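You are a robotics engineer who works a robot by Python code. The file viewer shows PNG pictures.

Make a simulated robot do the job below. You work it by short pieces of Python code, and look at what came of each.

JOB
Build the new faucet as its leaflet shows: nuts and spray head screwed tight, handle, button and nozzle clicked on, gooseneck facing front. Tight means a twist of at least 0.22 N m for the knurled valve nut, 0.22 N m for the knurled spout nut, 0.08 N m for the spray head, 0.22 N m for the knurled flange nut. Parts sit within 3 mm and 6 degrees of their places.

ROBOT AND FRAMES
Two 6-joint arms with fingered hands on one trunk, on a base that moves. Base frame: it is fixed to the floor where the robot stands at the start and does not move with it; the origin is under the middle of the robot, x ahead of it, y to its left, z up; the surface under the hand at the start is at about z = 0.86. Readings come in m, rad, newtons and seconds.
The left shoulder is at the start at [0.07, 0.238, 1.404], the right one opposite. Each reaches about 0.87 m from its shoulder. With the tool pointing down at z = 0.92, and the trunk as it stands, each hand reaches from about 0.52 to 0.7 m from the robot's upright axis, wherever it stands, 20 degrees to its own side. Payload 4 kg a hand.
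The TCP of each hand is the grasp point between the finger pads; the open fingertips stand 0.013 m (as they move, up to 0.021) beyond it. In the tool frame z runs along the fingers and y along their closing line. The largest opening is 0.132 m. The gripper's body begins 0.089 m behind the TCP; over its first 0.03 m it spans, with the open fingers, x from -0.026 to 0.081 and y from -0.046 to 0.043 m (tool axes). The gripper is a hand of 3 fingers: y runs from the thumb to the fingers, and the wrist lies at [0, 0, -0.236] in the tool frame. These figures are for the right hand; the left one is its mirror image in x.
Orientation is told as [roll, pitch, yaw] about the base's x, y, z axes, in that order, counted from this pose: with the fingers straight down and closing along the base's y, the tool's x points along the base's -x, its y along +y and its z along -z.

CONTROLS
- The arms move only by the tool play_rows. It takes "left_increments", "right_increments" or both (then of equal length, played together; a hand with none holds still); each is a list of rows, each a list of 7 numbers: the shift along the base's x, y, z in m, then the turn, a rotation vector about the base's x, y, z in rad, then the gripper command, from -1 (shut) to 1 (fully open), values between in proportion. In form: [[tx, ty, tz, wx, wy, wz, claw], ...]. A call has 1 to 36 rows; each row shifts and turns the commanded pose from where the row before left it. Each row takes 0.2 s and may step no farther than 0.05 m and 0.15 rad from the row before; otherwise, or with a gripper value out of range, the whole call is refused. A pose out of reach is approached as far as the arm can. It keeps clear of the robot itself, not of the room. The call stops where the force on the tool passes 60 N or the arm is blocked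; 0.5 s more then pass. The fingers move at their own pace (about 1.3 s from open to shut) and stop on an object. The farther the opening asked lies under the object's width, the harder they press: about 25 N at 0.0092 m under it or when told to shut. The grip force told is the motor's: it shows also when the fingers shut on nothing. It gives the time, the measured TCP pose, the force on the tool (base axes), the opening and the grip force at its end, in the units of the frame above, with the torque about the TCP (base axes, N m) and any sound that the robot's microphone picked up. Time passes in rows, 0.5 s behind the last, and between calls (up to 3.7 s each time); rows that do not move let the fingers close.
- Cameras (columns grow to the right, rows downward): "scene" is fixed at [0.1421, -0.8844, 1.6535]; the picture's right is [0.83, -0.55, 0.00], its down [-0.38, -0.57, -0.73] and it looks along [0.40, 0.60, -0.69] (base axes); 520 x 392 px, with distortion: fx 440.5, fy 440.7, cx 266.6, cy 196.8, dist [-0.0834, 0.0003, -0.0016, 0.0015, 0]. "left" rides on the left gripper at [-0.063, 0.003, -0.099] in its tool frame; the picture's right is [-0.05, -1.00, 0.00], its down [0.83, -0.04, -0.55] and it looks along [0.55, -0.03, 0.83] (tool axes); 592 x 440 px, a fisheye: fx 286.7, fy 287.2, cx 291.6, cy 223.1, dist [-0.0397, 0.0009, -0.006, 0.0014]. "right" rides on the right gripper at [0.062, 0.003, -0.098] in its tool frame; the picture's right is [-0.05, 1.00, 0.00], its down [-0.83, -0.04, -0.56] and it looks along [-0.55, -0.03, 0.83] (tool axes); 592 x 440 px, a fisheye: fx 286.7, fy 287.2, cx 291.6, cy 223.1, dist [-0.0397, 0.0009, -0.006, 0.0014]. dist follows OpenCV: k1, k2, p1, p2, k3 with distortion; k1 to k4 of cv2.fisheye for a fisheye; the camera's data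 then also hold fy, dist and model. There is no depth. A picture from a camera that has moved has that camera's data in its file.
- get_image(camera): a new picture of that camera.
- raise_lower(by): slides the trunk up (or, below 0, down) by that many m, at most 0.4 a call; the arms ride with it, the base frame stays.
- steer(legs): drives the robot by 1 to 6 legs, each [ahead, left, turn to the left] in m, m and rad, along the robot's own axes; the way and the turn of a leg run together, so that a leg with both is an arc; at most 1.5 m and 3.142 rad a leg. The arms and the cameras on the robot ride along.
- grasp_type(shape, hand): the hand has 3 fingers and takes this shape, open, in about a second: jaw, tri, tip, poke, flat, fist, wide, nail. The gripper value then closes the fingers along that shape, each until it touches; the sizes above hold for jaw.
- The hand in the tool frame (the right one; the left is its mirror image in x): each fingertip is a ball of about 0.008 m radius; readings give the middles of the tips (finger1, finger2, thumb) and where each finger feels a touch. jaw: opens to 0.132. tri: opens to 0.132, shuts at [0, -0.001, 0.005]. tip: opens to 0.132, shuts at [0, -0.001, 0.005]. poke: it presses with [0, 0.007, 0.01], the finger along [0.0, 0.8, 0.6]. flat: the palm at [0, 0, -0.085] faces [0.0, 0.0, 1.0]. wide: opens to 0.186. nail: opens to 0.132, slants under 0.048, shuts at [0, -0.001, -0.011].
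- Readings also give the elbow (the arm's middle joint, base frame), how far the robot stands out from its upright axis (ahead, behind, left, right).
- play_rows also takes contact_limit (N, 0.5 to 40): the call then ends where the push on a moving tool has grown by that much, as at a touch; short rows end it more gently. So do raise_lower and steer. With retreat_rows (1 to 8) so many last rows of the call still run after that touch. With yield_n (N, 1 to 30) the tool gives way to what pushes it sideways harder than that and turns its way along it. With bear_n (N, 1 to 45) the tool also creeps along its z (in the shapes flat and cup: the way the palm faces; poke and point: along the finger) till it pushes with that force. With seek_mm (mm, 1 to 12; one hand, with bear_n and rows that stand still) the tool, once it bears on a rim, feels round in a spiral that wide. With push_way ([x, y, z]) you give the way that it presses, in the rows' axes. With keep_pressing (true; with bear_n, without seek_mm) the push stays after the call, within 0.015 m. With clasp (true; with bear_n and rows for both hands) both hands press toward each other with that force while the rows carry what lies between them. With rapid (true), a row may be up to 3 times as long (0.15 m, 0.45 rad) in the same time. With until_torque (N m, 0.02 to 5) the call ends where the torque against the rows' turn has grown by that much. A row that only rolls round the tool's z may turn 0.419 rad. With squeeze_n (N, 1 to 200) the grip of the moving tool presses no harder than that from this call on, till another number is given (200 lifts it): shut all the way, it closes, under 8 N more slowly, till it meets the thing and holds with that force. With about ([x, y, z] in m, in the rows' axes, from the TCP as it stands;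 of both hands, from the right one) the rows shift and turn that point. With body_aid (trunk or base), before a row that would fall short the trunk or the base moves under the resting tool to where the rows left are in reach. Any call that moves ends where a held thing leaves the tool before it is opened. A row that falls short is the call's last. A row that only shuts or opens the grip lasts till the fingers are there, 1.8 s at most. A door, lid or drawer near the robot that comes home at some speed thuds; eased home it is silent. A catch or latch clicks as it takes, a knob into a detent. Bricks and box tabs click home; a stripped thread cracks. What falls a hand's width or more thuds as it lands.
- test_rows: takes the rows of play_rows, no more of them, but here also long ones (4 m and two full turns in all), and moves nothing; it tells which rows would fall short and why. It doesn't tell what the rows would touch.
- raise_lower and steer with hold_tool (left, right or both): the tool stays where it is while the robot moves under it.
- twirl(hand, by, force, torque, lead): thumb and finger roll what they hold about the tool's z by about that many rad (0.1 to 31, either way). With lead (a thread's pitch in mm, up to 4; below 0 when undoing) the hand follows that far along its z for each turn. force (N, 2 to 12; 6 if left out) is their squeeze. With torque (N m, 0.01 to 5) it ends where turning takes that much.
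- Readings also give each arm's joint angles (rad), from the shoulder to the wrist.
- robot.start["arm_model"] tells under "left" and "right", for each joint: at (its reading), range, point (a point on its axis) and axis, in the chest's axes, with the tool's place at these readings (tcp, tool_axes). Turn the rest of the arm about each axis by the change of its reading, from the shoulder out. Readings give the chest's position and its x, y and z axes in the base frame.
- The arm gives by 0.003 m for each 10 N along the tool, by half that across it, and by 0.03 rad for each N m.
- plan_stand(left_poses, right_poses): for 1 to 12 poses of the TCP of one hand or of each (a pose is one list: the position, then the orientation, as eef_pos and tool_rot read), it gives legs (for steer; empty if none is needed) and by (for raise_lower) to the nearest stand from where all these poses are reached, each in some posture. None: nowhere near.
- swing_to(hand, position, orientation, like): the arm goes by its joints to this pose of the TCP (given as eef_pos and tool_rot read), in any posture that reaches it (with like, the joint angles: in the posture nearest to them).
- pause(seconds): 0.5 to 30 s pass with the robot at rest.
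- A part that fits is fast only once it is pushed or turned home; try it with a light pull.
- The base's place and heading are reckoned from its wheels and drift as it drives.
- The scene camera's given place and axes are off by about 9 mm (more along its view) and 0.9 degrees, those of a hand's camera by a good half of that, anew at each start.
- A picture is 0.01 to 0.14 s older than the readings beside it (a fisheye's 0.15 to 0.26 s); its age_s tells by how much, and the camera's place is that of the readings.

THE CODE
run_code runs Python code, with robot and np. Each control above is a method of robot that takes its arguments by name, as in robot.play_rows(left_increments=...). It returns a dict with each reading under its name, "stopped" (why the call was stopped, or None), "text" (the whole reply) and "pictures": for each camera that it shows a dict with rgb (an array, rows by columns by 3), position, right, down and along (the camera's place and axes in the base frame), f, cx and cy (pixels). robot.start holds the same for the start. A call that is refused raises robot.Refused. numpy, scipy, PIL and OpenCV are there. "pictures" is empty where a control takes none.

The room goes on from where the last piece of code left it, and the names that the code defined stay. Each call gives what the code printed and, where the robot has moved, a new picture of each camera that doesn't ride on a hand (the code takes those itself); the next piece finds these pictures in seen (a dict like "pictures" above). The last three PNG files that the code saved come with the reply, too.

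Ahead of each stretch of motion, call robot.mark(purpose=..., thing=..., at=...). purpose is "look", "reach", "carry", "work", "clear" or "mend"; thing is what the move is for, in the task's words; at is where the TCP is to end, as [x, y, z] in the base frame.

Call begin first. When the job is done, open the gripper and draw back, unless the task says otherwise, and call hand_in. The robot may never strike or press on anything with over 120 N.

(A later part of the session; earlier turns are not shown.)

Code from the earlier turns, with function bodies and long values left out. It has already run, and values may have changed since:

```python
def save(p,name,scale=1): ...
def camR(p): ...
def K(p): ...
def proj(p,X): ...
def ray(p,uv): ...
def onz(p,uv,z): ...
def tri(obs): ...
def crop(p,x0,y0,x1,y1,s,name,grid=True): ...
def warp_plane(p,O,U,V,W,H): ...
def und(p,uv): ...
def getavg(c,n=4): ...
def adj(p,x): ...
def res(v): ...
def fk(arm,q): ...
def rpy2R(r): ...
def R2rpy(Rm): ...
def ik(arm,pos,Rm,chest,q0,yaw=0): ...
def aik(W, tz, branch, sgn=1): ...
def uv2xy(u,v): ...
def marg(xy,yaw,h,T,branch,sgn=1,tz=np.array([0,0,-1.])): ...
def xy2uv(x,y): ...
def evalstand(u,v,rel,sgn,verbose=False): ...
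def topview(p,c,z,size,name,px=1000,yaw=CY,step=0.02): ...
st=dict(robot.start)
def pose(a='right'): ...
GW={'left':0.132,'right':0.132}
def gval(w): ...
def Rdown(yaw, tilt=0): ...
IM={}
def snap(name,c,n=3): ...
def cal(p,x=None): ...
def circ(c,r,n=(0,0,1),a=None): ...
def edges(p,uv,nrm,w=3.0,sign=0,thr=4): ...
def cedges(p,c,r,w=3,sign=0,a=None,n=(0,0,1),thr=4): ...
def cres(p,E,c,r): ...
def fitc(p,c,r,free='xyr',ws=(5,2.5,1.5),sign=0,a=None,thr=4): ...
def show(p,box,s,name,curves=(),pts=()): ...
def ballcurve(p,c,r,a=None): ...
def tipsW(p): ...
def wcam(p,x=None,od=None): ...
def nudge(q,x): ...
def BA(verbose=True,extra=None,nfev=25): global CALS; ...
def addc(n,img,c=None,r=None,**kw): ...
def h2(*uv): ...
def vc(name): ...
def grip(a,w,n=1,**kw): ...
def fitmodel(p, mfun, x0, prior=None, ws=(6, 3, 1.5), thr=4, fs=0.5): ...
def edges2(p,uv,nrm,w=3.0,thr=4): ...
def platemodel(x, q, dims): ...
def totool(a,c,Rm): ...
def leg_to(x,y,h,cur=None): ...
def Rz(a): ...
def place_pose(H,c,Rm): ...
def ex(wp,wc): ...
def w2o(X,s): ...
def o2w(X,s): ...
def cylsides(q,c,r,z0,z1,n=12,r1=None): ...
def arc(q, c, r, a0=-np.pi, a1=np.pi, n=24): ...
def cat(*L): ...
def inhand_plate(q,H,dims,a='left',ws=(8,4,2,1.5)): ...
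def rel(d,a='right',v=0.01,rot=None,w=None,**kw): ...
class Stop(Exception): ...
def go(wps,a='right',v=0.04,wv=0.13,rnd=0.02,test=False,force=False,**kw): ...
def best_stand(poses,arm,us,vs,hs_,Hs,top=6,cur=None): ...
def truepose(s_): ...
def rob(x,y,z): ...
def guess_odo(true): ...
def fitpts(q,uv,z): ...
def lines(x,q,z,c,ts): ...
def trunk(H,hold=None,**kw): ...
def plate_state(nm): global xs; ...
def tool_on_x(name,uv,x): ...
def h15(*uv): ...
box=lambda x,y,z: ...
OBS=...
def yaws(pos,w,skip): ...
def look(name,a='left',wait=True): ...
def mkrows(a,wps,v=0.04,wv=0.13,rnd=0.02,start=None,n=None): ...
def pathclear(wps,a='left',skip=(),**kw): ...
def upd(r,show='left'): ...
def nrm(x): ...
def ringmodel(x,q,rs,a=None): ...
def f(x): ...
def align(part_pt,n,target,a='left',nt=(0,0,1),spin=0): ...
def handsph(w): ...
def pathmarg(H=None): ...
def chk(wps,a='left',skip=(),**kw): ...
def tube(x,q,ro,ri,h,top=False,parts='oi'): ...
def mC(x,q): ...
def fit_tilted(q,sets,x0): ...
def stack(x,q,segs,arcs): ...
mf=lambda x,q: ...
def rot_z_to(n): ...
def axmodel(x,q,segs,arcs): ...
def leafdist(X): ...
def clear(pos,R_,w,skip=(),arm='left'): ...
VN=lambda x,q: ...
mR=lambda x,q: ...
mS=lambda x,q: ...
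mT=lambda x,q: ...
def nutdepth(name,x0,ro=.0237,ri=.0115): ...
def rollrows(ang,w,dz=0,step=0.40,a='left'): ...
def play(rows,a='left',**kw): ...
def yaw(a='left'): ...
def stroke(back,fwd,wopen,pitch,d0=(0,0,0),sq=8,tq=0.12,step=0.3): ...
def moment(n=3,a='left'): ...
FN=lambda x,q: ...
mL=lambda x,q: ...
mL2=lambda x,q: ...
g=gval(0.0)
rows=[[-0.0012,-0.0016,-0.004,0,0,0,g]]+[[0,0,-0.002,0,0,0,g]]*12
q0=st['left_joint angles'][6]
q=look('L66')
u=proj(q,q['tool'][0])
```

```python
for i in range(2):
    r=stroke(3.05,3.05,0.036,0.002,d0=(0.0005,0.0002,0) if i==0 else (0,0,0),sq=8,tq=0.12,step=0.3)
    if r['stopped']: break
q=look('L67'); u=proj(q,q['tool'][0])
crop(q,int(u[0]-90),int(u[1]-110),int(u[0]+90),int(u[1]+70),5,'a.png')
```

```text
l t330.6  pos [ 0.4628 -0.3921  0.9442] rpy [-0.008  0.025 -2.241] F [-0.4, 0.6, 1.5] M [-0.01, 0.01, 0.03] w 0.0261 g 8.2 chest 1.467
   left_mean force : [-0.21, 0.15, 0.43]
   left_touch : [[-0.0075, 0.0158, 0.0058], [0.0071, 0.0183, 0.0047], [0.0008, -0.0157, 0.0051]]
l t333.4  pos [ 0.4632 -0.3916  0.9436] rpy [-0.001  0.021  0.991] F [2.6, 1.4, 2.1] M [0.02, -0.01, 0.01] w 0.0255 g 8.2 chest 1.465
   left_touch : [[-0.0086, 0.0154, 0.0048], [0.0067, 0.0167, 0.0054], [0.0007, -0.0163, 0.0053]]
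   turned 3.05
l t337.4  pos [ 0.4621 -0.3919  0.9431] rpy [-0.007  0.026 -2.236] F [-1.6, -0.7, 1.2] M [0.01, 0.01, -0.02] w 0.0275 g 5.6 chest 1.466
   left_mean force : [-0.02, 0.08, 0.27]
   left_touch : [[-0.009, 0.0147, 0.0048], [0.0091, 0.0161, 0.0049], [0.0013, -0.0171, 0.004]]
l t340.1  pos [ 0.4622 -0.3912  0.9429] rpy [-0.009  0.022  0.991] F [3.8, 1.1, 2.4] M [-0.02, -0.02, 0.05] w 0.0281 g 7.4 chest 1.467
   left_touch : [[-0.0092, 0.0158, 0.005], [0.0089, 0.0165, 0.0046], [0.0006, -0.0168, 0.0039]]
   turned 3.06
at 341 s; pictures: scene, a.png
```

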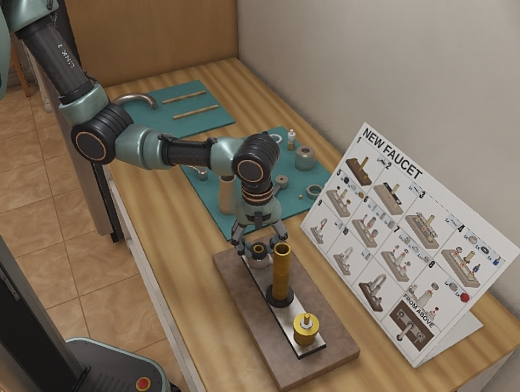

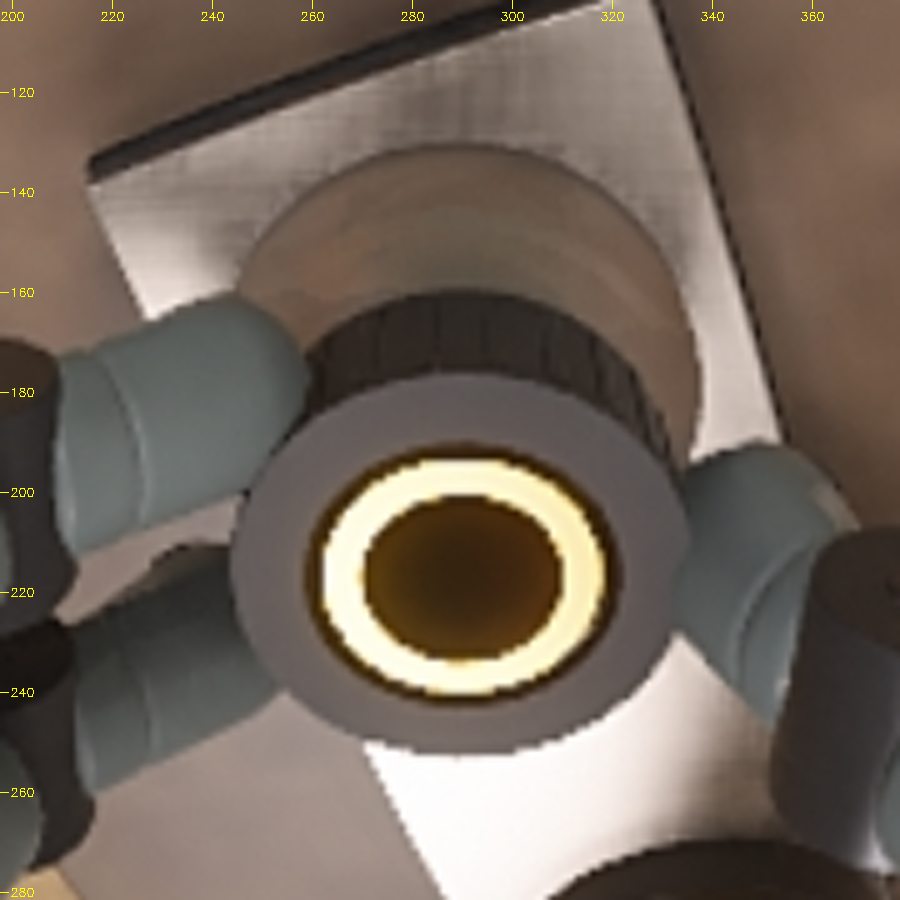

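```python
for i in range(3):
    r=stroke(3.05,3.05,0.036,0.0015,sq=8,tq=0.12,step=0.3)
    if r['stopped']: break
q=look('L68'); u=proj(q,q['tool'][0])
crop(q,int(u[0]-90),int(u[1]-110),int(u[0]+90),int(u[1]+70),5,'a.png')
print(st['left_joint angles'],st['left_moment'])
```

```text
l t345.0  pos [ 0.4611 -0.3909  0.9422] rpy [-0.005  0.024 -2.239] F [-1.5, 0.4, -0.1] M [0.0, -0.03, 0.03] w 0.0284 g 8.1 chest 1.465
   left_mean force : [-0.49, 0.01, 0.06]
   left_touch : [[-0.0093, 0.0167, 0.0051], [0.0101, 0.0171, 0.0054], [0.0011, -0.0157, 0.005]]
l t347.7  pos [ 0.4629 -0.3929  0.9415] rpy [-0.008  0.024  0.989] F [4.0, -1.6, 0.3] M [0.0, -0.06, 0.06] w 0.0285 g 8.0 chest 1.468
   left_touch : [[-0.0101, 0.0153, 0.0055], [0.0107, 0.0155, 0.0051], [-0.0004, -0.0171, 0.0037]]
   turned 3.05
l t351.5  pos [ 0.4613 -0.3914  0.9402] rpy [-0.002  0.021 -2.245] F [0.3, 1.2, -0.7] M [0.01, -0.01, 0.02] w 0.0303 g 8.2 chest 1.468
   left_mean force : [0.38, -0.02, -0.01]
   left_touch : [[-0.0087, 0.0169, 0.005], [0.0091, 0.0165, 0.0053], [-0.0007, -0.0169, 0.0038]]
l t354.2  pos [ 0.4621 -0.3912  0.9404] rpy [-0.006  0.016  0.991] F [1.1, -0.2, 2.4] M [0.04, 0.01, 0.03] w 0.0289 g 8.2 chest 1.468
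   left_touch : [[-0.009, 0.016, 0.0049], [0.0086, 0.015, 0.0053], [-0.0013, -0.018, 0.0029]]
   turned 3.05
l t358.3  pos [ 0.4614 -0.3914  0.9403] rpy [-0.006  0.024 -2.246] F [-0.8, -0.6, -0.7] M [0.01, 0.0, 0.02] w 0.0262 g 8.0 chest 1.468
   left_mean force : [-0.5, 0.15, 0.01]
   left_touch : [[-0.0069, 0.0173, 0.0054], [0.0078, 0.0166, 0.0049], [-0.0012, -0.0162, 0.0046]]
l t361.0  pos [ 0.4632 -0.3907  0.9389] rpy [-0.007  0.019  0.988] F [3.6, 0.0, 0.7] M [0.0, 0.0, -0.02] w 0.0256 g 8.1 chest 1.468
   left_touch : [[-0.0077, 0.0164, 0.006], [0.0081, 0.0154, 0.0049], [-0.0004, -0.0163, 0.0041]]
   turned 3.05
[0.291, -0.01, 0.0, 1.4, 0.007, -1.676, -2.789] [-0.01, 0.0, 0.02]
at 361 s; pictures: scene, a.png
```

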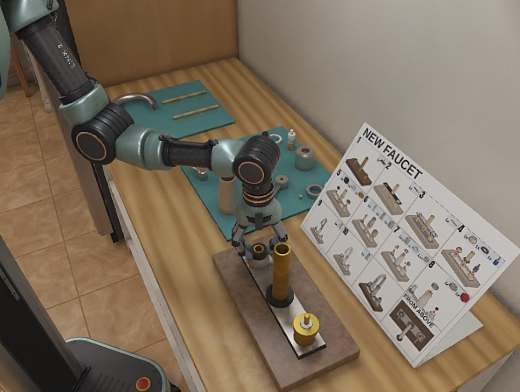

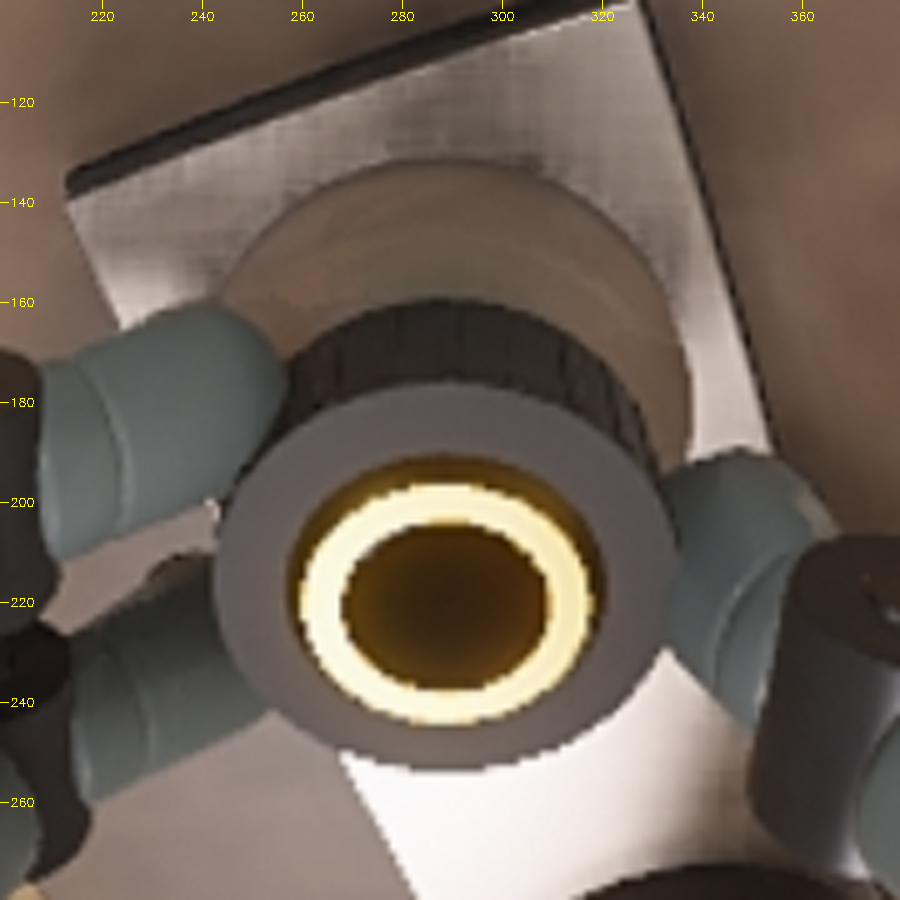

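```python
for i in range(2):
    r=stroke(3.05,3.05,0.036,0.0015,sq=8,tq=0.12,step=0.25)
    if r['stopped']: break
q=look('L69'); u=proj(q,q['tool'][0])
crop(q,int(u[0]-90),int(u[1]-110),int(u[0]+90),int(u[1]+70),5,'a.png')
print(st['left_joint angles'],st['left_moment'])
```

```text
l t365.6  pos [ 0.4616 -0.3904  0.9387] rpy [-0.004  0.027 -2.241] F [0.6, -1.4, 0.4] M [-0.01, 0.0, -0.02] w 0.0292 g 8.6 chest 1.468
   left_mean force : [0.36, -0.19, 0.02]
   left_touch : [[-0.0087, 0.0162, 0.0053], [0.0084, 0.0178, 0.0048], [0.0002, -0.0169, 0.0041]]
l t367.7 STOP stopped in row 8 (left hand): the torque grew by the amount asked; the commanded pose is now the measured one pos [ 0.4622 -0.3913  0.9383] rpy [-0.007  0.021  2.496] F [0.6, 0.8, -0.1] M [0.04, 0.02, -0.09] w 0.0279 g 8.3 chest 1.468
   left_touch : [[-0.0085, 0.0152, 0.0053], [0.0076, 0.016, 0.0058], [0.0002, -0.0172, 0.004]]
   turned 1.54
[0.283, -0.028, 0.0, 1.408, -0.037, -1.67, -1.285] [0.04, -0.03, -0.08]
at 368 s; pictures: scene, a.png
```

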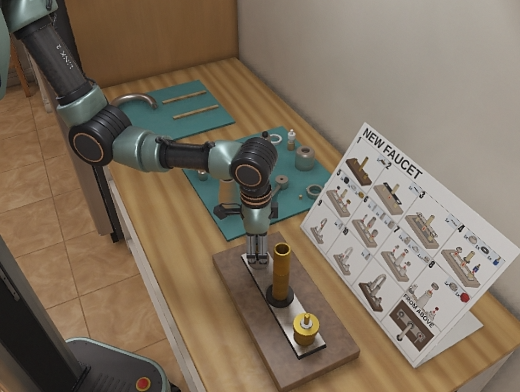

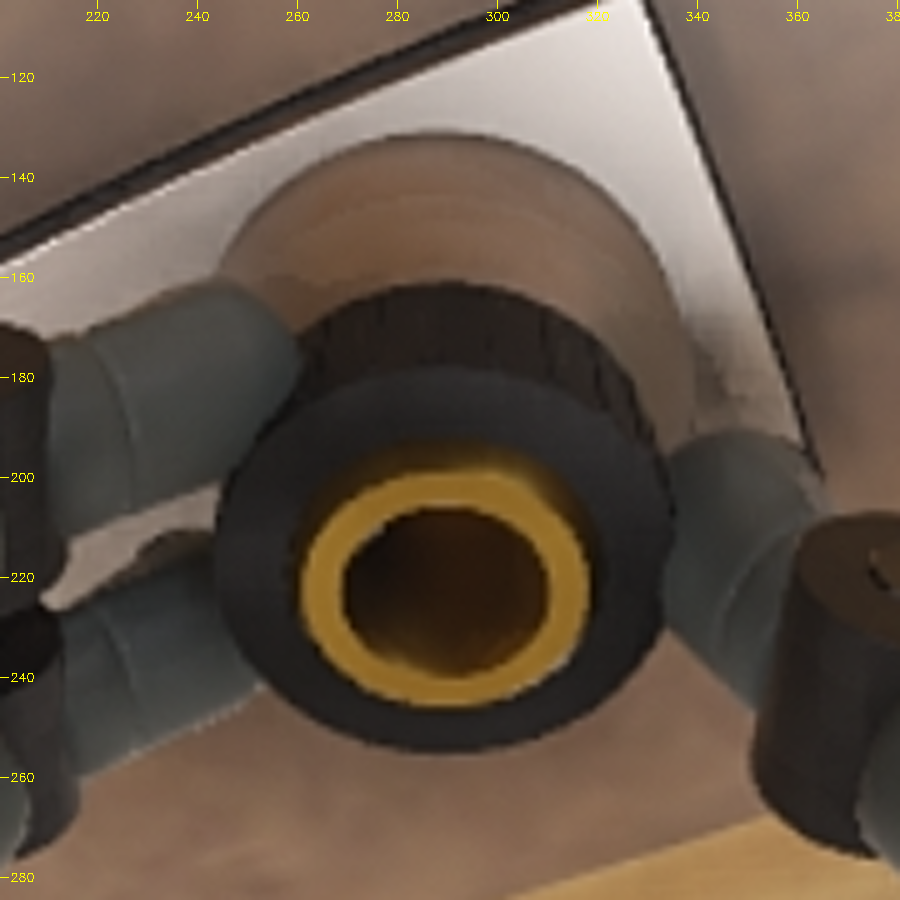

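```python
grip('left',0.0,squeeze_n=22); m0=moment(2); print(m0)
q0=st['left_joint angles'][6]
r=play(rollrows(1.2,0.0,-0.0002,0.035),until_torque=float(0.32+m0[2]))
print('turned',q0-st['left_joint angles'][6],moment(2))
```

```text
l t369.4  pos [ 0.4623 -0.3911  0.9381] rpy [-0.004  0.022  2.497] F [1.6, 1.5, -0.3] M [-0.04, 0.0, -0.09] w 0.0273 g 21.6 chest 1.468
   left_mean force : [1.0, 1.25, -0.1]
   left_touch : [[-0.0085, 0.0147, 0.0054], [0.0079, 0.016, 0.0048], [0.0005, -0.0157, 0.0033]]
[-0.03  0.   -0.07]
l t372.0 STOP stopped in row 5 (left hand): the torque grew by the amount asked; the commanded pose is now the measured one pos [ 0.4625 -0.3912  0.9381] rpy [-0.005  0.019  2.381] F [1.2, 1.9, 0.5] M [-0.04, 0.04, 0.21] w 0.0269 g 22.3 chest 1.466
   left_touch : [[-0.0091, 0.0157, 0.005], [0.0082, 0.0155, 0.0041], [-0.0002, -0.0173, 0.0025]]
turned 0.11699999999999999 [-0.04  0.01  0.2 ]
at 373 s; pictures: scene
```

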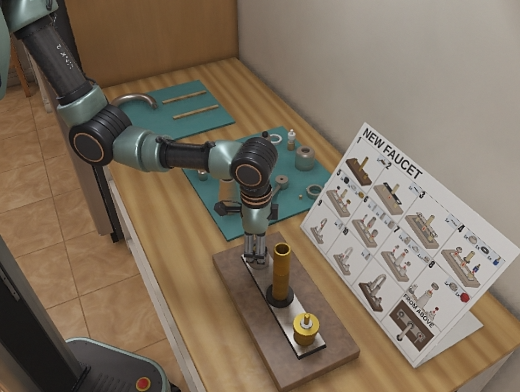

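```python
q0=st['left_joint angles'][6]
r=play(rollrows(0.4,0.0,0,0.02),until_torque=0.12)
print('turned',q0-st['left_joint angles'][6],moment(2))
```

```text
l t375.0 STOP stopped in row 5 (left hand): the torque grew by the amount asked; the commanded pose is now the measured one pos [ 0.4627 -0.3912  0.9381] rpy [-0.004  0.018  2.31 ] F [1.8, 0.3, -0.7] M [-0.02, 0.02, 0.28] w 0.0269 g 22.2 chest 1.466
   left_touch : [[-0.0095, 0.0154, 0.0054], [0.008, 0.0159, 0.0048], [0.0001, -0.0168, 0.0028]]
turned 0.07000000000000006 [-0.065  0.03   0.245]
at 376 s; pictures: scene
```

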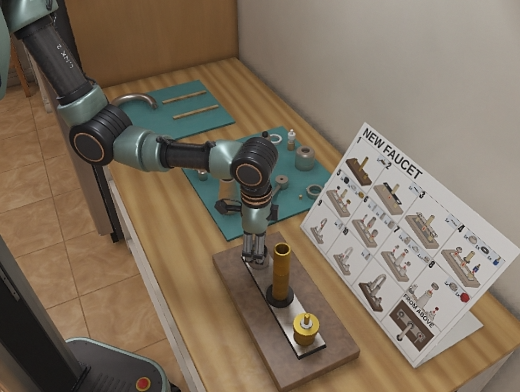

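```python
q0=st['left_joint angles'][6]
r=play(rollrows(0.08,0.0,0,0.02),until_torque=0.15)
print('turned',q0-st['left_joint angles'][6],moment(2))
```

```text
l t377.4  pos [ 0.4623 -0.3913  0.9384] rpy [-0.003  0.015  2.239] F [1.1, 0.8, -1.2] M [-0.01, 0.03, 0.36] w 0.0269 g 22.3 chest 1.467
   left_touch : [[-0.0087, 0.0148, 0.0044], [0.0082, 0.0176, 0.0047], [-0.0001, -0.0169, 0.0024]]
turned 0.07299999999999995 [-0.035  0.     0.355]
at 378 s; pictures: scene
```

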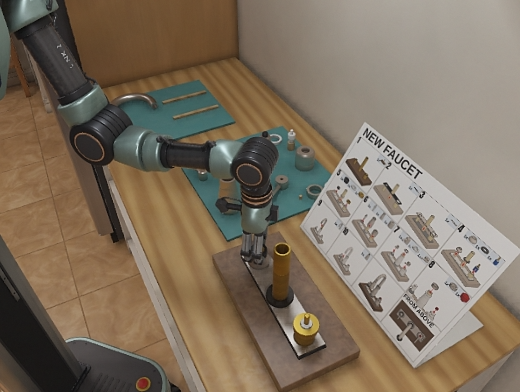

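```python
for k,p in IM.items():
    if p['cam']=='left' and int(''.join(c for c in k if c.isdigit()) or 0)>=30:
        print(k,p['tool'][0],np.degrees(R2rpy(p['tool'][1])).round(0),p['tips'].round(4).tolist(),p.get('stand'))
```

```text
L30 [ 0.4694 -0.3703  0.9857] [   0.    0. -100.] [[-0.012, 0.0455, 0.0057], [0.0117, 0.0442, 0.0053], [-0.0005, -0.0458, 0.0038]] 3
L31 [ 0.5646 -0.1337  0.9789] [ -3.  -2. -68.] [[-0.0113, 0.0369, 0.0064], [0.0121, 0.0367, 0.0048], [0.0, -0.0374, 0.0045]] 3
L32 [ 0.5618 -0.1163  0.9095] [  0.   0. -75.] [[-0.0113, 0.0376, 0.0045], [0.0119, 0.0381, 0.0052], [-0.0005, -0.0397, 0.0046]] 3
L33 [ 0.5587 -0.1169  0.9047] [  0.   0. -75.] [[-0.0122, 0.0149, 0.0065], [0.0122, 0.0124, 0.005], [0.0002, -0.0117, 0.005]] 3
L34 [ 0.5585 -0.1169  0.9046] [  0.   0. -75.] [[-0.0114, 0.0352, -0.0059], [0.0109, 0.035, -0.006], [-0.0003, -0.0371, -0.0056]] 3
L35 [ 0.4965 -0.1276  0.9162] [  0.  -0. 109.] [[-0.0114, 0.0377, -0.0029], [0.0123, 0.0387, -0.0028], [0.0003, -0.0393, -0.0049]] 3
L36 [ 0.4985 -0.133   0.8681] [  0.   0. 109.] [[-0.0121, 0.0335, -0.0083], [0.011, 0.0327, -0.0103], [-0.0003, -0.0342, -0.0113]] 3
L37 [ 0.4978 -0.1327  0.896 ] [ -0.   0. 109.] [[-0.0121, 0.0276, -0.0112], [0.0117, 0.029, -0.0105], [-0.0009, -0.0287, -0.0124]] 3
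L38 [ 0.4681 -0.4127  0.9724] [ -0.   0. 102.] [[-0.0113, 0.027, -0.0115], [0.0119, 0.0279, -0.0103], [-0.0009, -0.0285, -0.0112]] 3
L39 [ 0.4622 -0.3895  0.9064] [ -8.  -3. 102.] [[-0.0113, 0.027, -0.0115], [0.0119, 0.0279, -0.0103], [-0.0009, -0.0285, -0.0112]] 3
L40 [ 0.5907 -0.0328  0.8964] [ -0.  -0. 170.] [[-0.0122, 0.0345, -0.0069], [0.0116, 0.0345, -0.0065], [-0.0005, -0.0371, -0.0081]] 3
L41 [ 0.5903 -0.0325  0.8884] [  0.   0. 170.] [[-0.0117, 0.0296, -0.0112], [0.0111, 0.03, -0.01], [0.0004, -0.0329, -0.0113]] 3
L42 [ 0.4439 -0.4928  1.0682] [ -0.   0. 170.] [[-0.0117, 0.0296, -0.0112], [0.0111, 0.03, -0.01], [0.0004, -0.0329, -0.0113]] 3
L43 [ 0.4452 -0.4947  1.0537] [  0.   0. 170.] [[-0.0126, 0.0244, -0.0099], [0.0117, 0.0199, -0.0121], [-0.0001, -0.0237, -0.0125]] 3
L44 [ 0.4443 -0.4923  1.0587] [ -0.   0. 170.] [[-0.0118, 0.0398, 0.0002], [0.0122, 0.041, 0.0005], [0.0001, -0.041, -0.0013]] 3
L45 [ 0.4432 -0.4899  1.0067] [ -0.  -0. 111.] [[-0.0123, 0.0486, 0.0043], [0.012, 0.0478, 0.0054], [-0.0001, -0.0485, 0.0035]] 3
L46 [ 0.4429 -0.4915  1.0215] [ -0.  -0. 111.] [[-0.0119, 0.0282, -0.0108], [0.0113, 0.028, -0.0115], [0.0005, -0.0292, -0.0114]] 3
L47 [ 0.443  -0.49    0.9658] [ -0.  -0. 111.] [[-0.0122, 0.044, 0.0041], [0.0116, 0.0425, 0.0032], [0.0001, -0.0439, 0.0026]] 3
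L48 [ 0.5801 -0.1934  0.9546] [   1.    0. -178.] [[-0.012, 0.0292, 0.0052], [0.0124, 0.0288, 0.0053], [0.0008, -0.0299, 0.0043]] 3
L49 [ 0.5731 -0.1942  0.9503] [   1.    0. -178.] [[-0.0117, 0.0164, 0.005], [0.012, 0.0198, 0.0049], [-0.0007, -0.0203, 0.0037]] 3
L50 [ 0.4239 -0.5913  0.9865] [   1.    0. -178.] [[-0.0117, 0.0164, 0.005], [0.012, 0.0187, 0.0047], [-0.0007, -0.0203, 0.0037]] 3
L51 [ 0.4236 -0.5891  0.9522] [   0.    0. -178.] [[-0.0117, 0.0164, 0.005], [0.0118, 0.019, 0.0035], [-0.0007, -0.0203, 0.0037]] 3
L52 [ 0.424  -0.5902  1.0691] [   0.    0. -178.] [[-0.0127, 0.0295, 0.0056], [0.0129, 0.0297, 0.0057], [0.0002, -0.0309, 0.0036]] 3
L53 [ 0.7019 -0.0011  0.9172] [ -0.  -0. -90.] [[-0.0122, 0.038, 0.0047], [0.0115, 0.0371, 0.0053], [0.0001, -0.0385, 0.0046]] 3
L54 [0.6984 0.0031 0.8961] [  0.   0. -47.] [[-0.0122, 0.038, 0.0047], [0.0115, 0.0371, 0.0053], [0.0001, -0.0385, 0.0046]] 3
L55 [0.6971 0.0035 0.9092] [  0.   0. -47.] [[-0.0124, 0.0292, 0.0045], [0.0121, 0.0264, 0.0046], [0.0007, -0.0283, 0.0035]] 3
L56 [ 0.4258 -0.5933  0.9967] [ -0.  -0. -85.] [[-0.0124, 0.0292, 0.0045], [0.0126, 0.0274, 0.004], [0.0007, -0.0283, 0.0035]] 3
L57 [ 0.4249 -0.5907  0.9594] [ -0.  -0. -85.] [[-0.0124, 0.0292, 0.0045], [0.0126, 0.0274, 0.004], [0.0007, -0.0283, 0.0035]] 3
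L58 [ 0.4232 -0.5908  0.952 ] [ -0.  -1. -85.] [[-0.0124, 0.0292, 0.0045], [0.0126, 0.0274, 0.004], [0.0007, -0.0283, 0.0035]] 3
L59 [ 0.4255 -0.5941  0.9518] [ 0.  0. 96.] [[-0.0116, 0.0333, 0.0045], [0.0117, 0.0337, 0.0056], [-0.0003, -0.0342, 0.0041]] 3
L60 [ 0.4277 -0.5918  0.9456] [  0.   0. 109.] [[-0.0117, 0.028, 0.0048], [0.0127, 0.026, 0.0056], [0.0005, -0.0293, 0.0037]] 3
L61 [ 0.427  -0.5922  0.9432] [ -0.   0. 124.] [[-0.0119, 0.0278, 0.0047], [0.0119, 0.0268, 0.0047], [0.0001, -0.0292, 0.0032]] 3
L62 [ 0.7493 -0.2223  0.9063] [   0.   -0. -102.] [[-0.0116, 0.0299, 0.0045], [0.0123, 0.0295, 0.005], [0.0001, -0.0308, 0.003]] 3
L63 [ 0.4673 -0.3846  0.9786] [  -0.   -0. -128.] [[-0.012, 0.0212, 0.0043], [0.0126, 0.0219, 0.0065], [0.0, -0.0227, 0.0045]] 3
L64 [ 0.4615 -0.3906  0.9669] [  -0.    1. -128.] [[-0.012, 0.0212, 0.0043], [0.0126, 0.0219, 0.0065], [0.0, -0.0227, 0.0045]] 3
L65 [ 0.4601 -0.3909  0.9452] [  -0.    1. -128.] [[-0.012, 0.0212, 0.0043], [0.0114, 0.0216, 0.0049], [0.0, -0.0227, 0.0045]] 3
L66 [ 0.4627 -0.3916  0.9438] [-0.  1. 57.] [[-0.012, 0.0204, 0.0043], [0.0116, 0.0202, 0.0048], [-0.0003, -0.0228, 0.0054]] 3
L67 [ 0.4622 -0.3912  0.943 ] [-1.  1. 57.] [[-0.0121, 0.0198, 0.0049], [0.0123, 0.0212, 0.005], [0.0002, -0.0232, 0.0035]] 3
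L68 [ 0.4632 -0.3906  0.9389] [-0.  1. 57.] [[-0.0114, 0.021, 0.0043], [0.0111, 0.0207, 0.005], [-0.0009, -0.0228, 0.0046]] 3
L69 [ 0.4622 -0.3912  0.9384] [ -0.   1. 143.] [[-0.0115, 0.02, 0.0044], [0.0122, 0.0207, 0.0052], [-0.0004, -0.0226, 0.0039]] 3
at 378 s; pictures: none, as the robot has not moved
```

```python
crop(IM['L41'],170,120,420,340,4,'a.png'); crop(IM['L37'],170,120,420,340,4,'b.png'); crop(IM['L42'],170,120,420,340,4,'c.png')
```

```text
at 378 s; pictures: a.png, b.png, c.png
```

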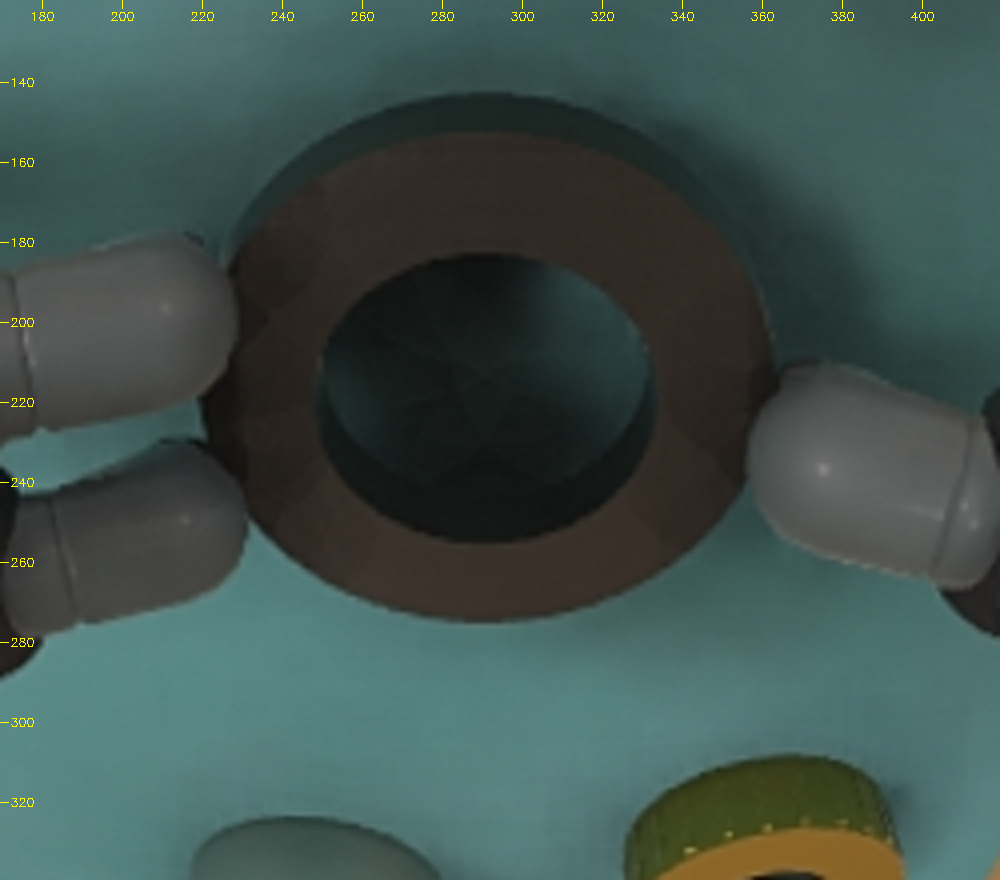

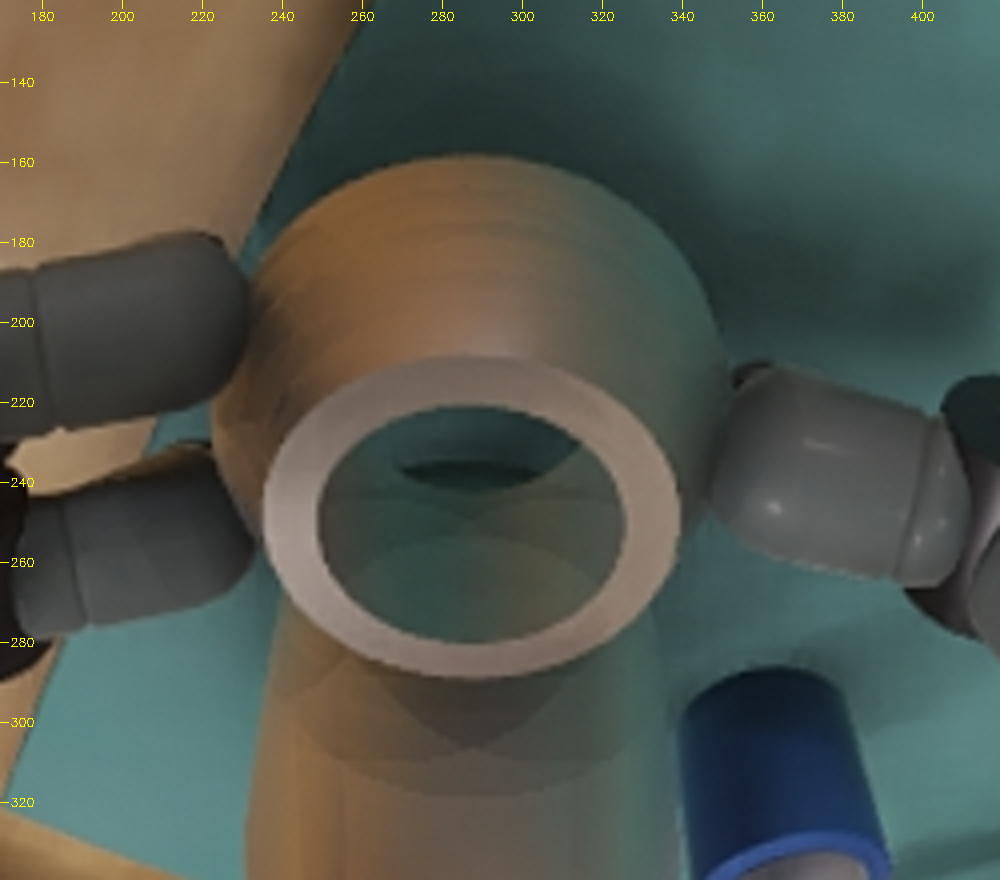

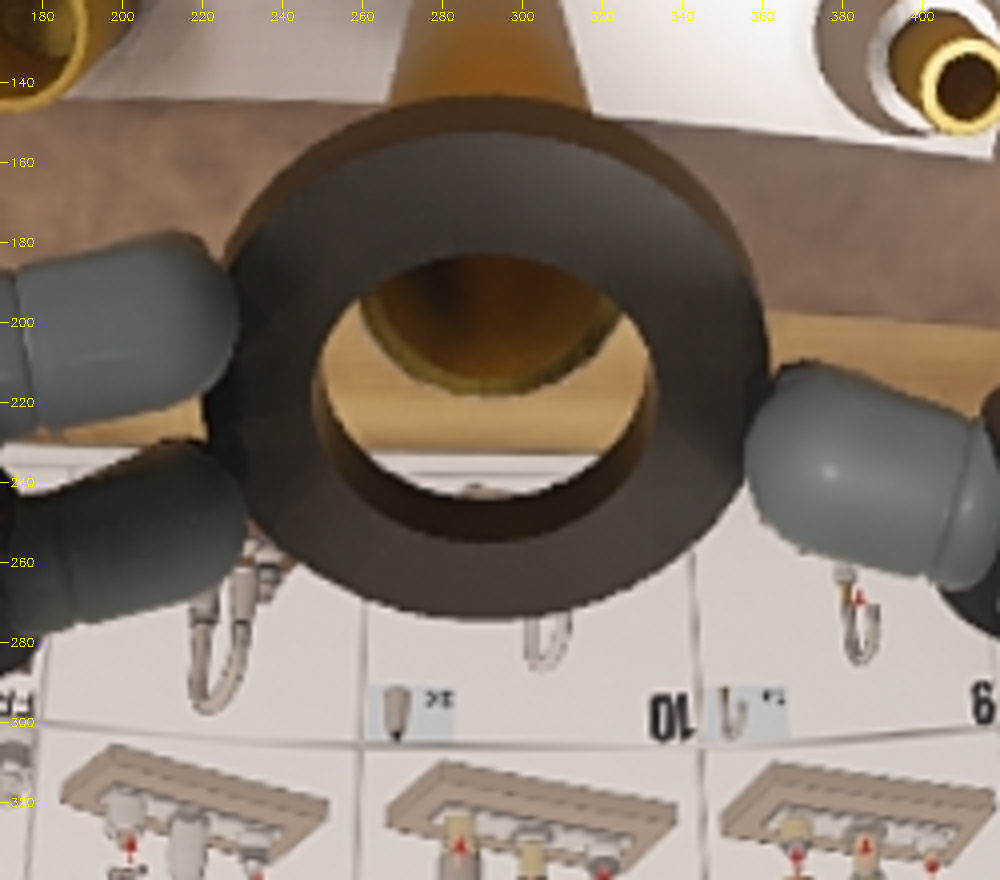

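```python
SHAPE='nail'
for y in range(60,200,10):
    print(y,clear(np.array([0.7843,-0.0159,0.868]),Rdown(np.radians(y)),0.052,skip=('wA',)))
SHAPE='tip'
```

```text
60 (0.021, 'pump')
70 (0.029, 'pump')
80 (0.032, 'spray')
90 (0.023, 'spray')
100 (0.016, 'spray')
110 (0.011, 'spray')
120 (0.01, 'spray')
130 (0.013, 'spray')
140 (0.01, 'spray')
150 (0.009, 'pump')
160 (0.001, 'pump')
170 (-0.009, 'pump')
180 (-0.014, 'pump')
190 (-0.014, 'pump')
at 378 s; pictures: none, as the robot has not moved
```

```python
SHAPE='nail'
for y in range(-150,30,10):
    print(y,clear(np.array([0.7843,-0.0159,0.868]),Rdown(np.radians(y)),0.052,skip=('wA',)))
SHAPE='tip'
c_=np.array(st['robot x, y, heading'])
for H in (1.25,1.3,1.33,1.35,1.38,1.42,1.467):
    print(H,[int(1000*marg(c_[:2],c_[2],H,np.array([T]),0,1)[0][0]) for T in ([0.7843,-0.0159,0.866],[0.7843,-0.0159,0.92],[0.7843,-0.0159,1.0],[0.7843,-0.0159,1.04],[0.75,-0.05,1.03],[0.7,-0.15,1.05],[0.62,-0.3,1.07],[0.4436,-0.4916,1.07])])
```

```text
-150 (-0.014, 'pump')
-140 (-0.009, 'pump')
-130 (0.0, 'pump')
-120 (0.009, 'pump')
-110 (0.017, 'pump')
-100 (0.017, 'pump')
-90 (0.014, 'pump')
-80 (0.014, 'pump')
-70 (0.014, 'pump')
-60 (0.01, 'spray')
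-50 (0.008, 'spray')
-40 (0.011, 'spray')
-30 (0.016, 'spray')
-20 (0.013, 'pump')
-10 (0.003, 'pump')
0 (-0.007, 'pump')
10 (-0.014, 'pump')
20 (-0.014, 'pump')
1.25 [38, 38, 23, 20, 8, -28, -102, -98]
1.3 [23, 39, 30, 24, 9, 4, -76, -76]
1.33 [13, 31, 38, 28, 14, 21, -60, -61]
1.35 [5, 25, 45, 32, 19, 31, -49, -50]
1.38 [-6, 15, 39, 41, 29, 46, -31, -33]
1.42 [-24, 0, 28, 39, 46, 63, -8, -10]
1.467 [-48, -21, 12, 26, 55, 83, 20, 19]
at 378 s; pictures: none, as the robot has not moved
```

```python
OBS['pL']=[np.array([0.4619,-0.3915,0.012,0.944]),np.array([0.4619,-0.3915,0.0185,0.941]),np.array([0.4619,-0.3915,0.024,0.915])]
P_,R_=pose('left')
print(clear(P_,R_,0.132,skip=('pL',)))
robot.mark(purpose='clear',thing='knurled flange nut',at=[0.4623,-0.3913,1.0])
r=upd(robot.grasp_type(shape='nail',hand='left')); SHAPE='nail'; GW['left']=0.132
P_,R_=pose('left')
D=np.radians
wps=[(P_+[0,0,0.045],R_,0.132),(np.array([0.52,-0.32,1.03]),Rdown(D(150)),0.09),(np.array([0.68,-0.13,1.04]),Rdown(D(215)),0.052),(np.array([0.7843,-0.0159,1.027]),Rdown(D(255)),0.052)]
chk(wps,v=0.04,wv=0.14); go(wps,'left',v=0.04,wv=0.14,test=True)
```

```text
(0.027, 'pC')
l t379.3  pos [ 0.4625 -0.3911  0.9391] rpy [-0.005  0.014  2.227] F [0.4, 0.7, -0.2] M [-0.01, -0.01, 0.01] w 0.1307 g 0.1 chest 1.467
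clear [28, 29, 44, 61, 91, 80, 75, 76, 83, 95, 107, 93, 82, 74, 70, 68, 72, 81, 88]
reach [66, 42, 28, 18, 15, 21, 29, 39, 51, 64, 77, 81, 72, 68, 68, 68, 50, 30, 21]
19 every row is in reach
left fingertips at the last pose, as now bent (base frame): [[0.847, -0.045, 1.019], [0.856, -0.022, 1.02], [0.714, 0.004, 1.021]]
at 379 s; pictures: scene
```

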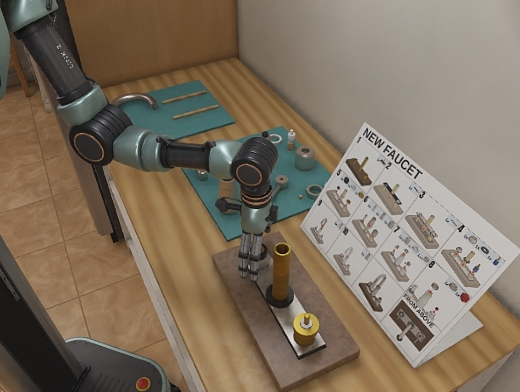

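```python
robot.mark(purpose='reach',thing='white washer',at=[0.7843,-0.0159,0.868])
r=go(wps,'left',v=0.04,wv=0.14)
q=look('L70'); save(q,'a.png',2)
```

```text
l t384.3  pos [ 0.784  -0.0177  1.0261] rpy [ 0.003  0.005 -1.836] F [0.2, 0.6, -0.3] M [-0.01, 0.01, 0.0] w 0.0516 g 0.0 chest 1.466
at 385 s; pictures: scene, a.png
```

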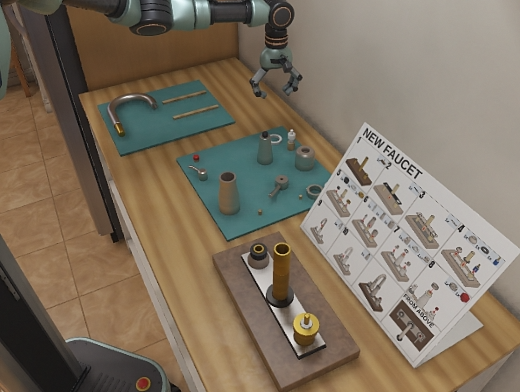

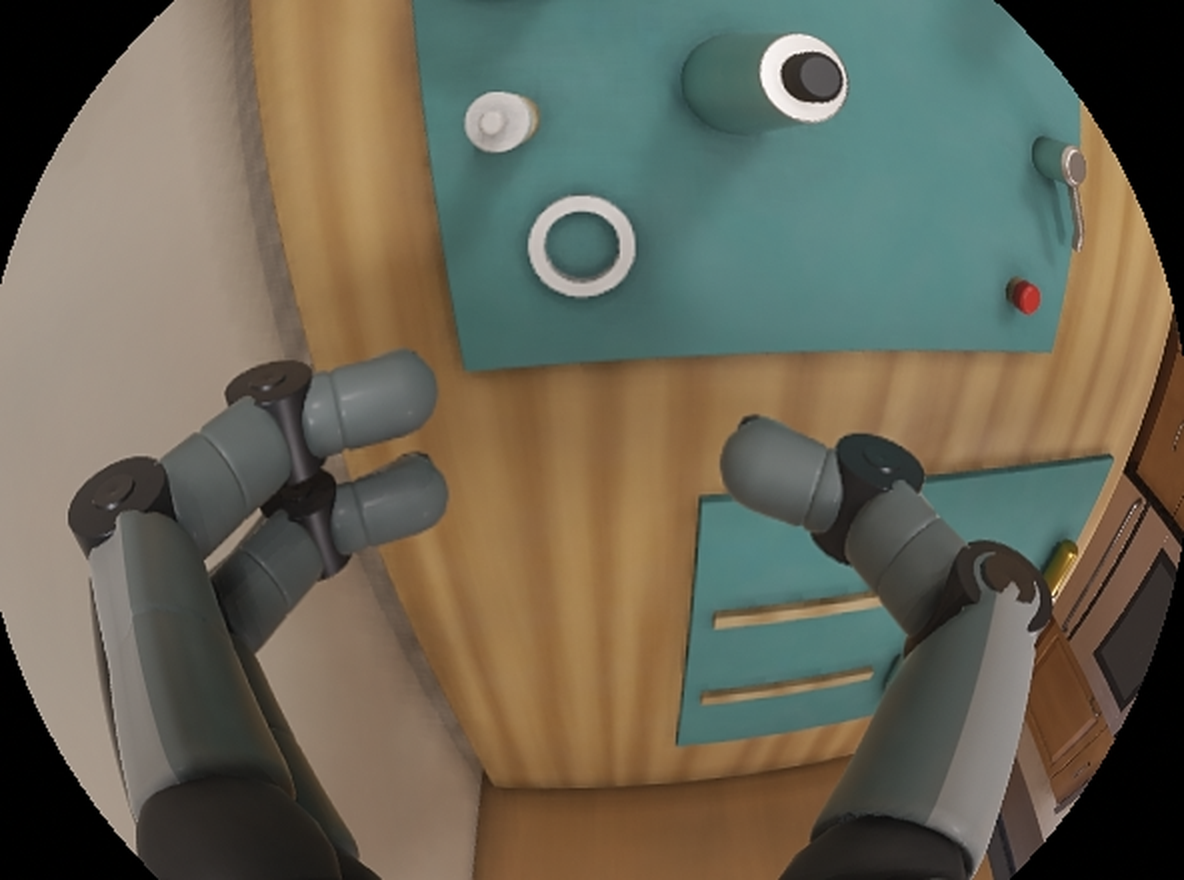

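```python
c0=onz(q,np.array([291,123.]),0.8768); print(c0)
WM=lambda x,q: ringmodel(np.r_[x[0],x[1],.8768,0,0],q,[x[2],x[3]])
xw,E,s,sd=fitmodel(q,WM,[c0[0],c0[1],.023,.0165]); print(xw,s)
show(q,(220,30,340,160),8,'a.png',[WM(xw,q)[0]],E)
crop(q,330,5,440,80,8,'b.png')
```

```text
[ 0.7849 -0.016   0.8768]
[ 0.7853 -0.016   0.023   0.0162] (95, 96, 0.19)
at 385 s; pictures: a.png, b.png
```

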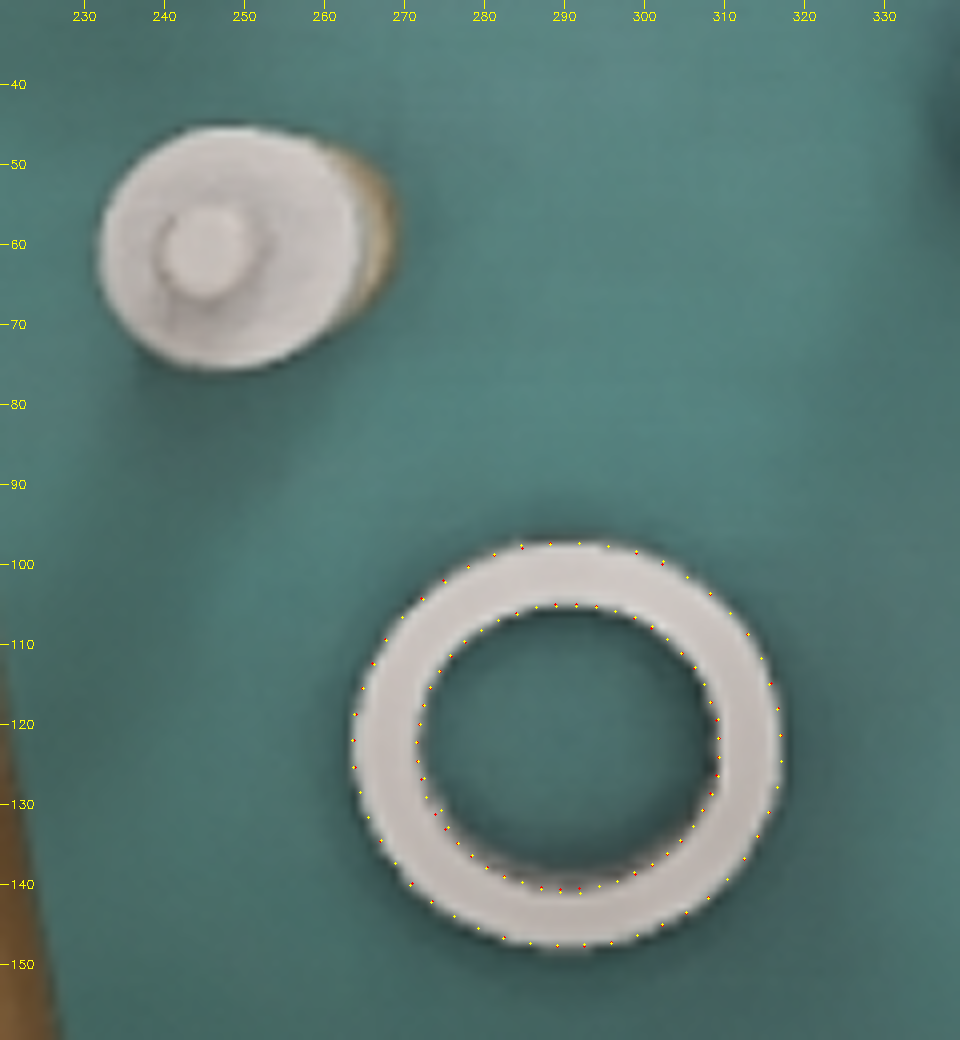

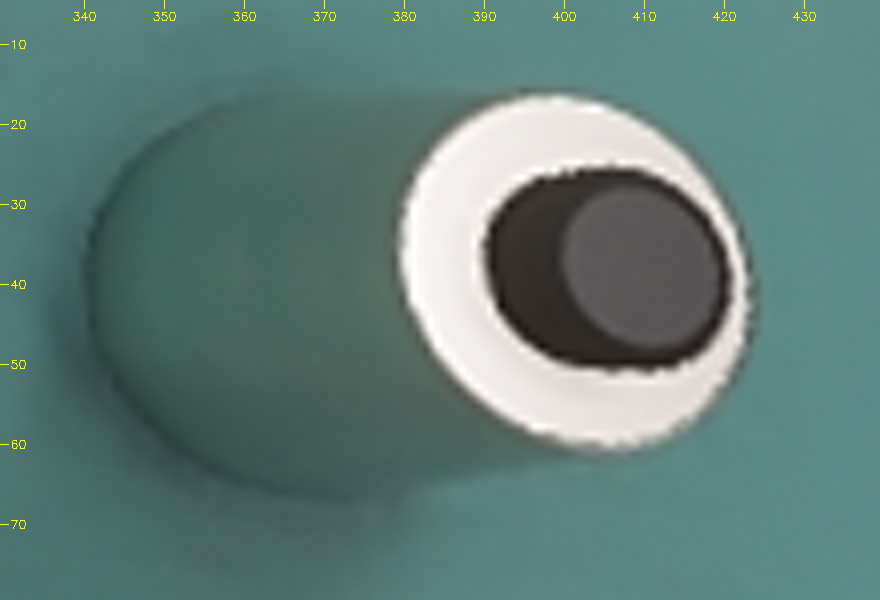

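```python
r=trunk(1.338)
q=look('L71')
xw,E,s,sd=fitmodel(q,WM,xw); print(xw,s,q['tool'][0])
show(q,(190,30,400,280),4,'a.png',[WM(xw,q)[0]],E)
print(st['left_fingertips'])
```

```text
l t387.0  pos [ 0.7846 -0.0148  0.8982] rpy [ 0.     0.003 -1.835] F [0.5, 0.2, -0.4] M [-0.02, -0.02, 0.02] w 0.0516 g 0.1 chest 1.341
[ 0.785  -0.0142  0.0232  0.0166] (95, 95, 0.17) [ 0.7849 -0.0153  0.8983]
[[-0.0125, 0.0333, -0.0081], [0.0122, 0.0342, -0.0082], [0.0004, -0.0353, -0.0095]]
at 388 s; pictures: scene, a.png
```

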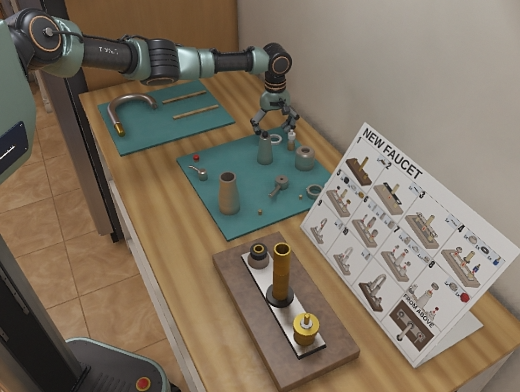

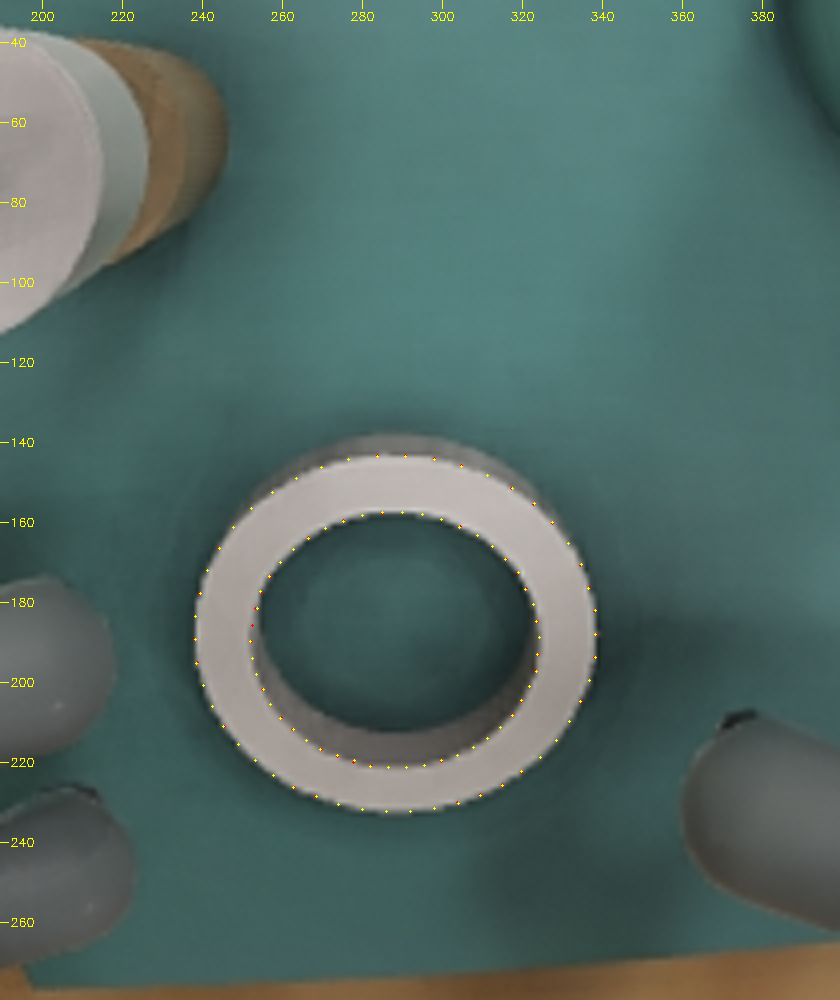

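```python
g=gval(0.049)
r=play([[0,0.0005,-0.011,0,0,0,g],[0,0,-0.011,0,0,0,g]])
r=play([[0,0,-0.002,0,0,0,g]]*7,contact_limit=2.5); GW['left']=0.049
print(st['left_fingertips'])
```

```text
l t388.5  pos [ 0.7845 -0.0166  0.8758] rpy [-0.002  0.003 -1.835] F [-0.6, 0.2, -0.8] M [0.0, -0.01, 0.02] w 0.0468 g 0.1 chest 1.341
l t390.3 STOP stopped in row 7 (left hand): the force on the tool changed by as much as was asked; the commanded pose now li pos [ 0.785  -0.0166  0.8677] rpy [ 0.     0.003 -1.835] F [-0.4, 0.2, 1.0] M [-0.06, -0.04, -0.01] w 0.0491 g 0.0 chest 1.341
   left_touch : [[-0.0121, 0.0292, -0.0025], None, None]
[[-0.012, 0.032, -0.0103], [0.0126, 0.0316, -0.0097], [0.0006, -0.0329, -0.0104]]
at 390 s; pictures: scene
```

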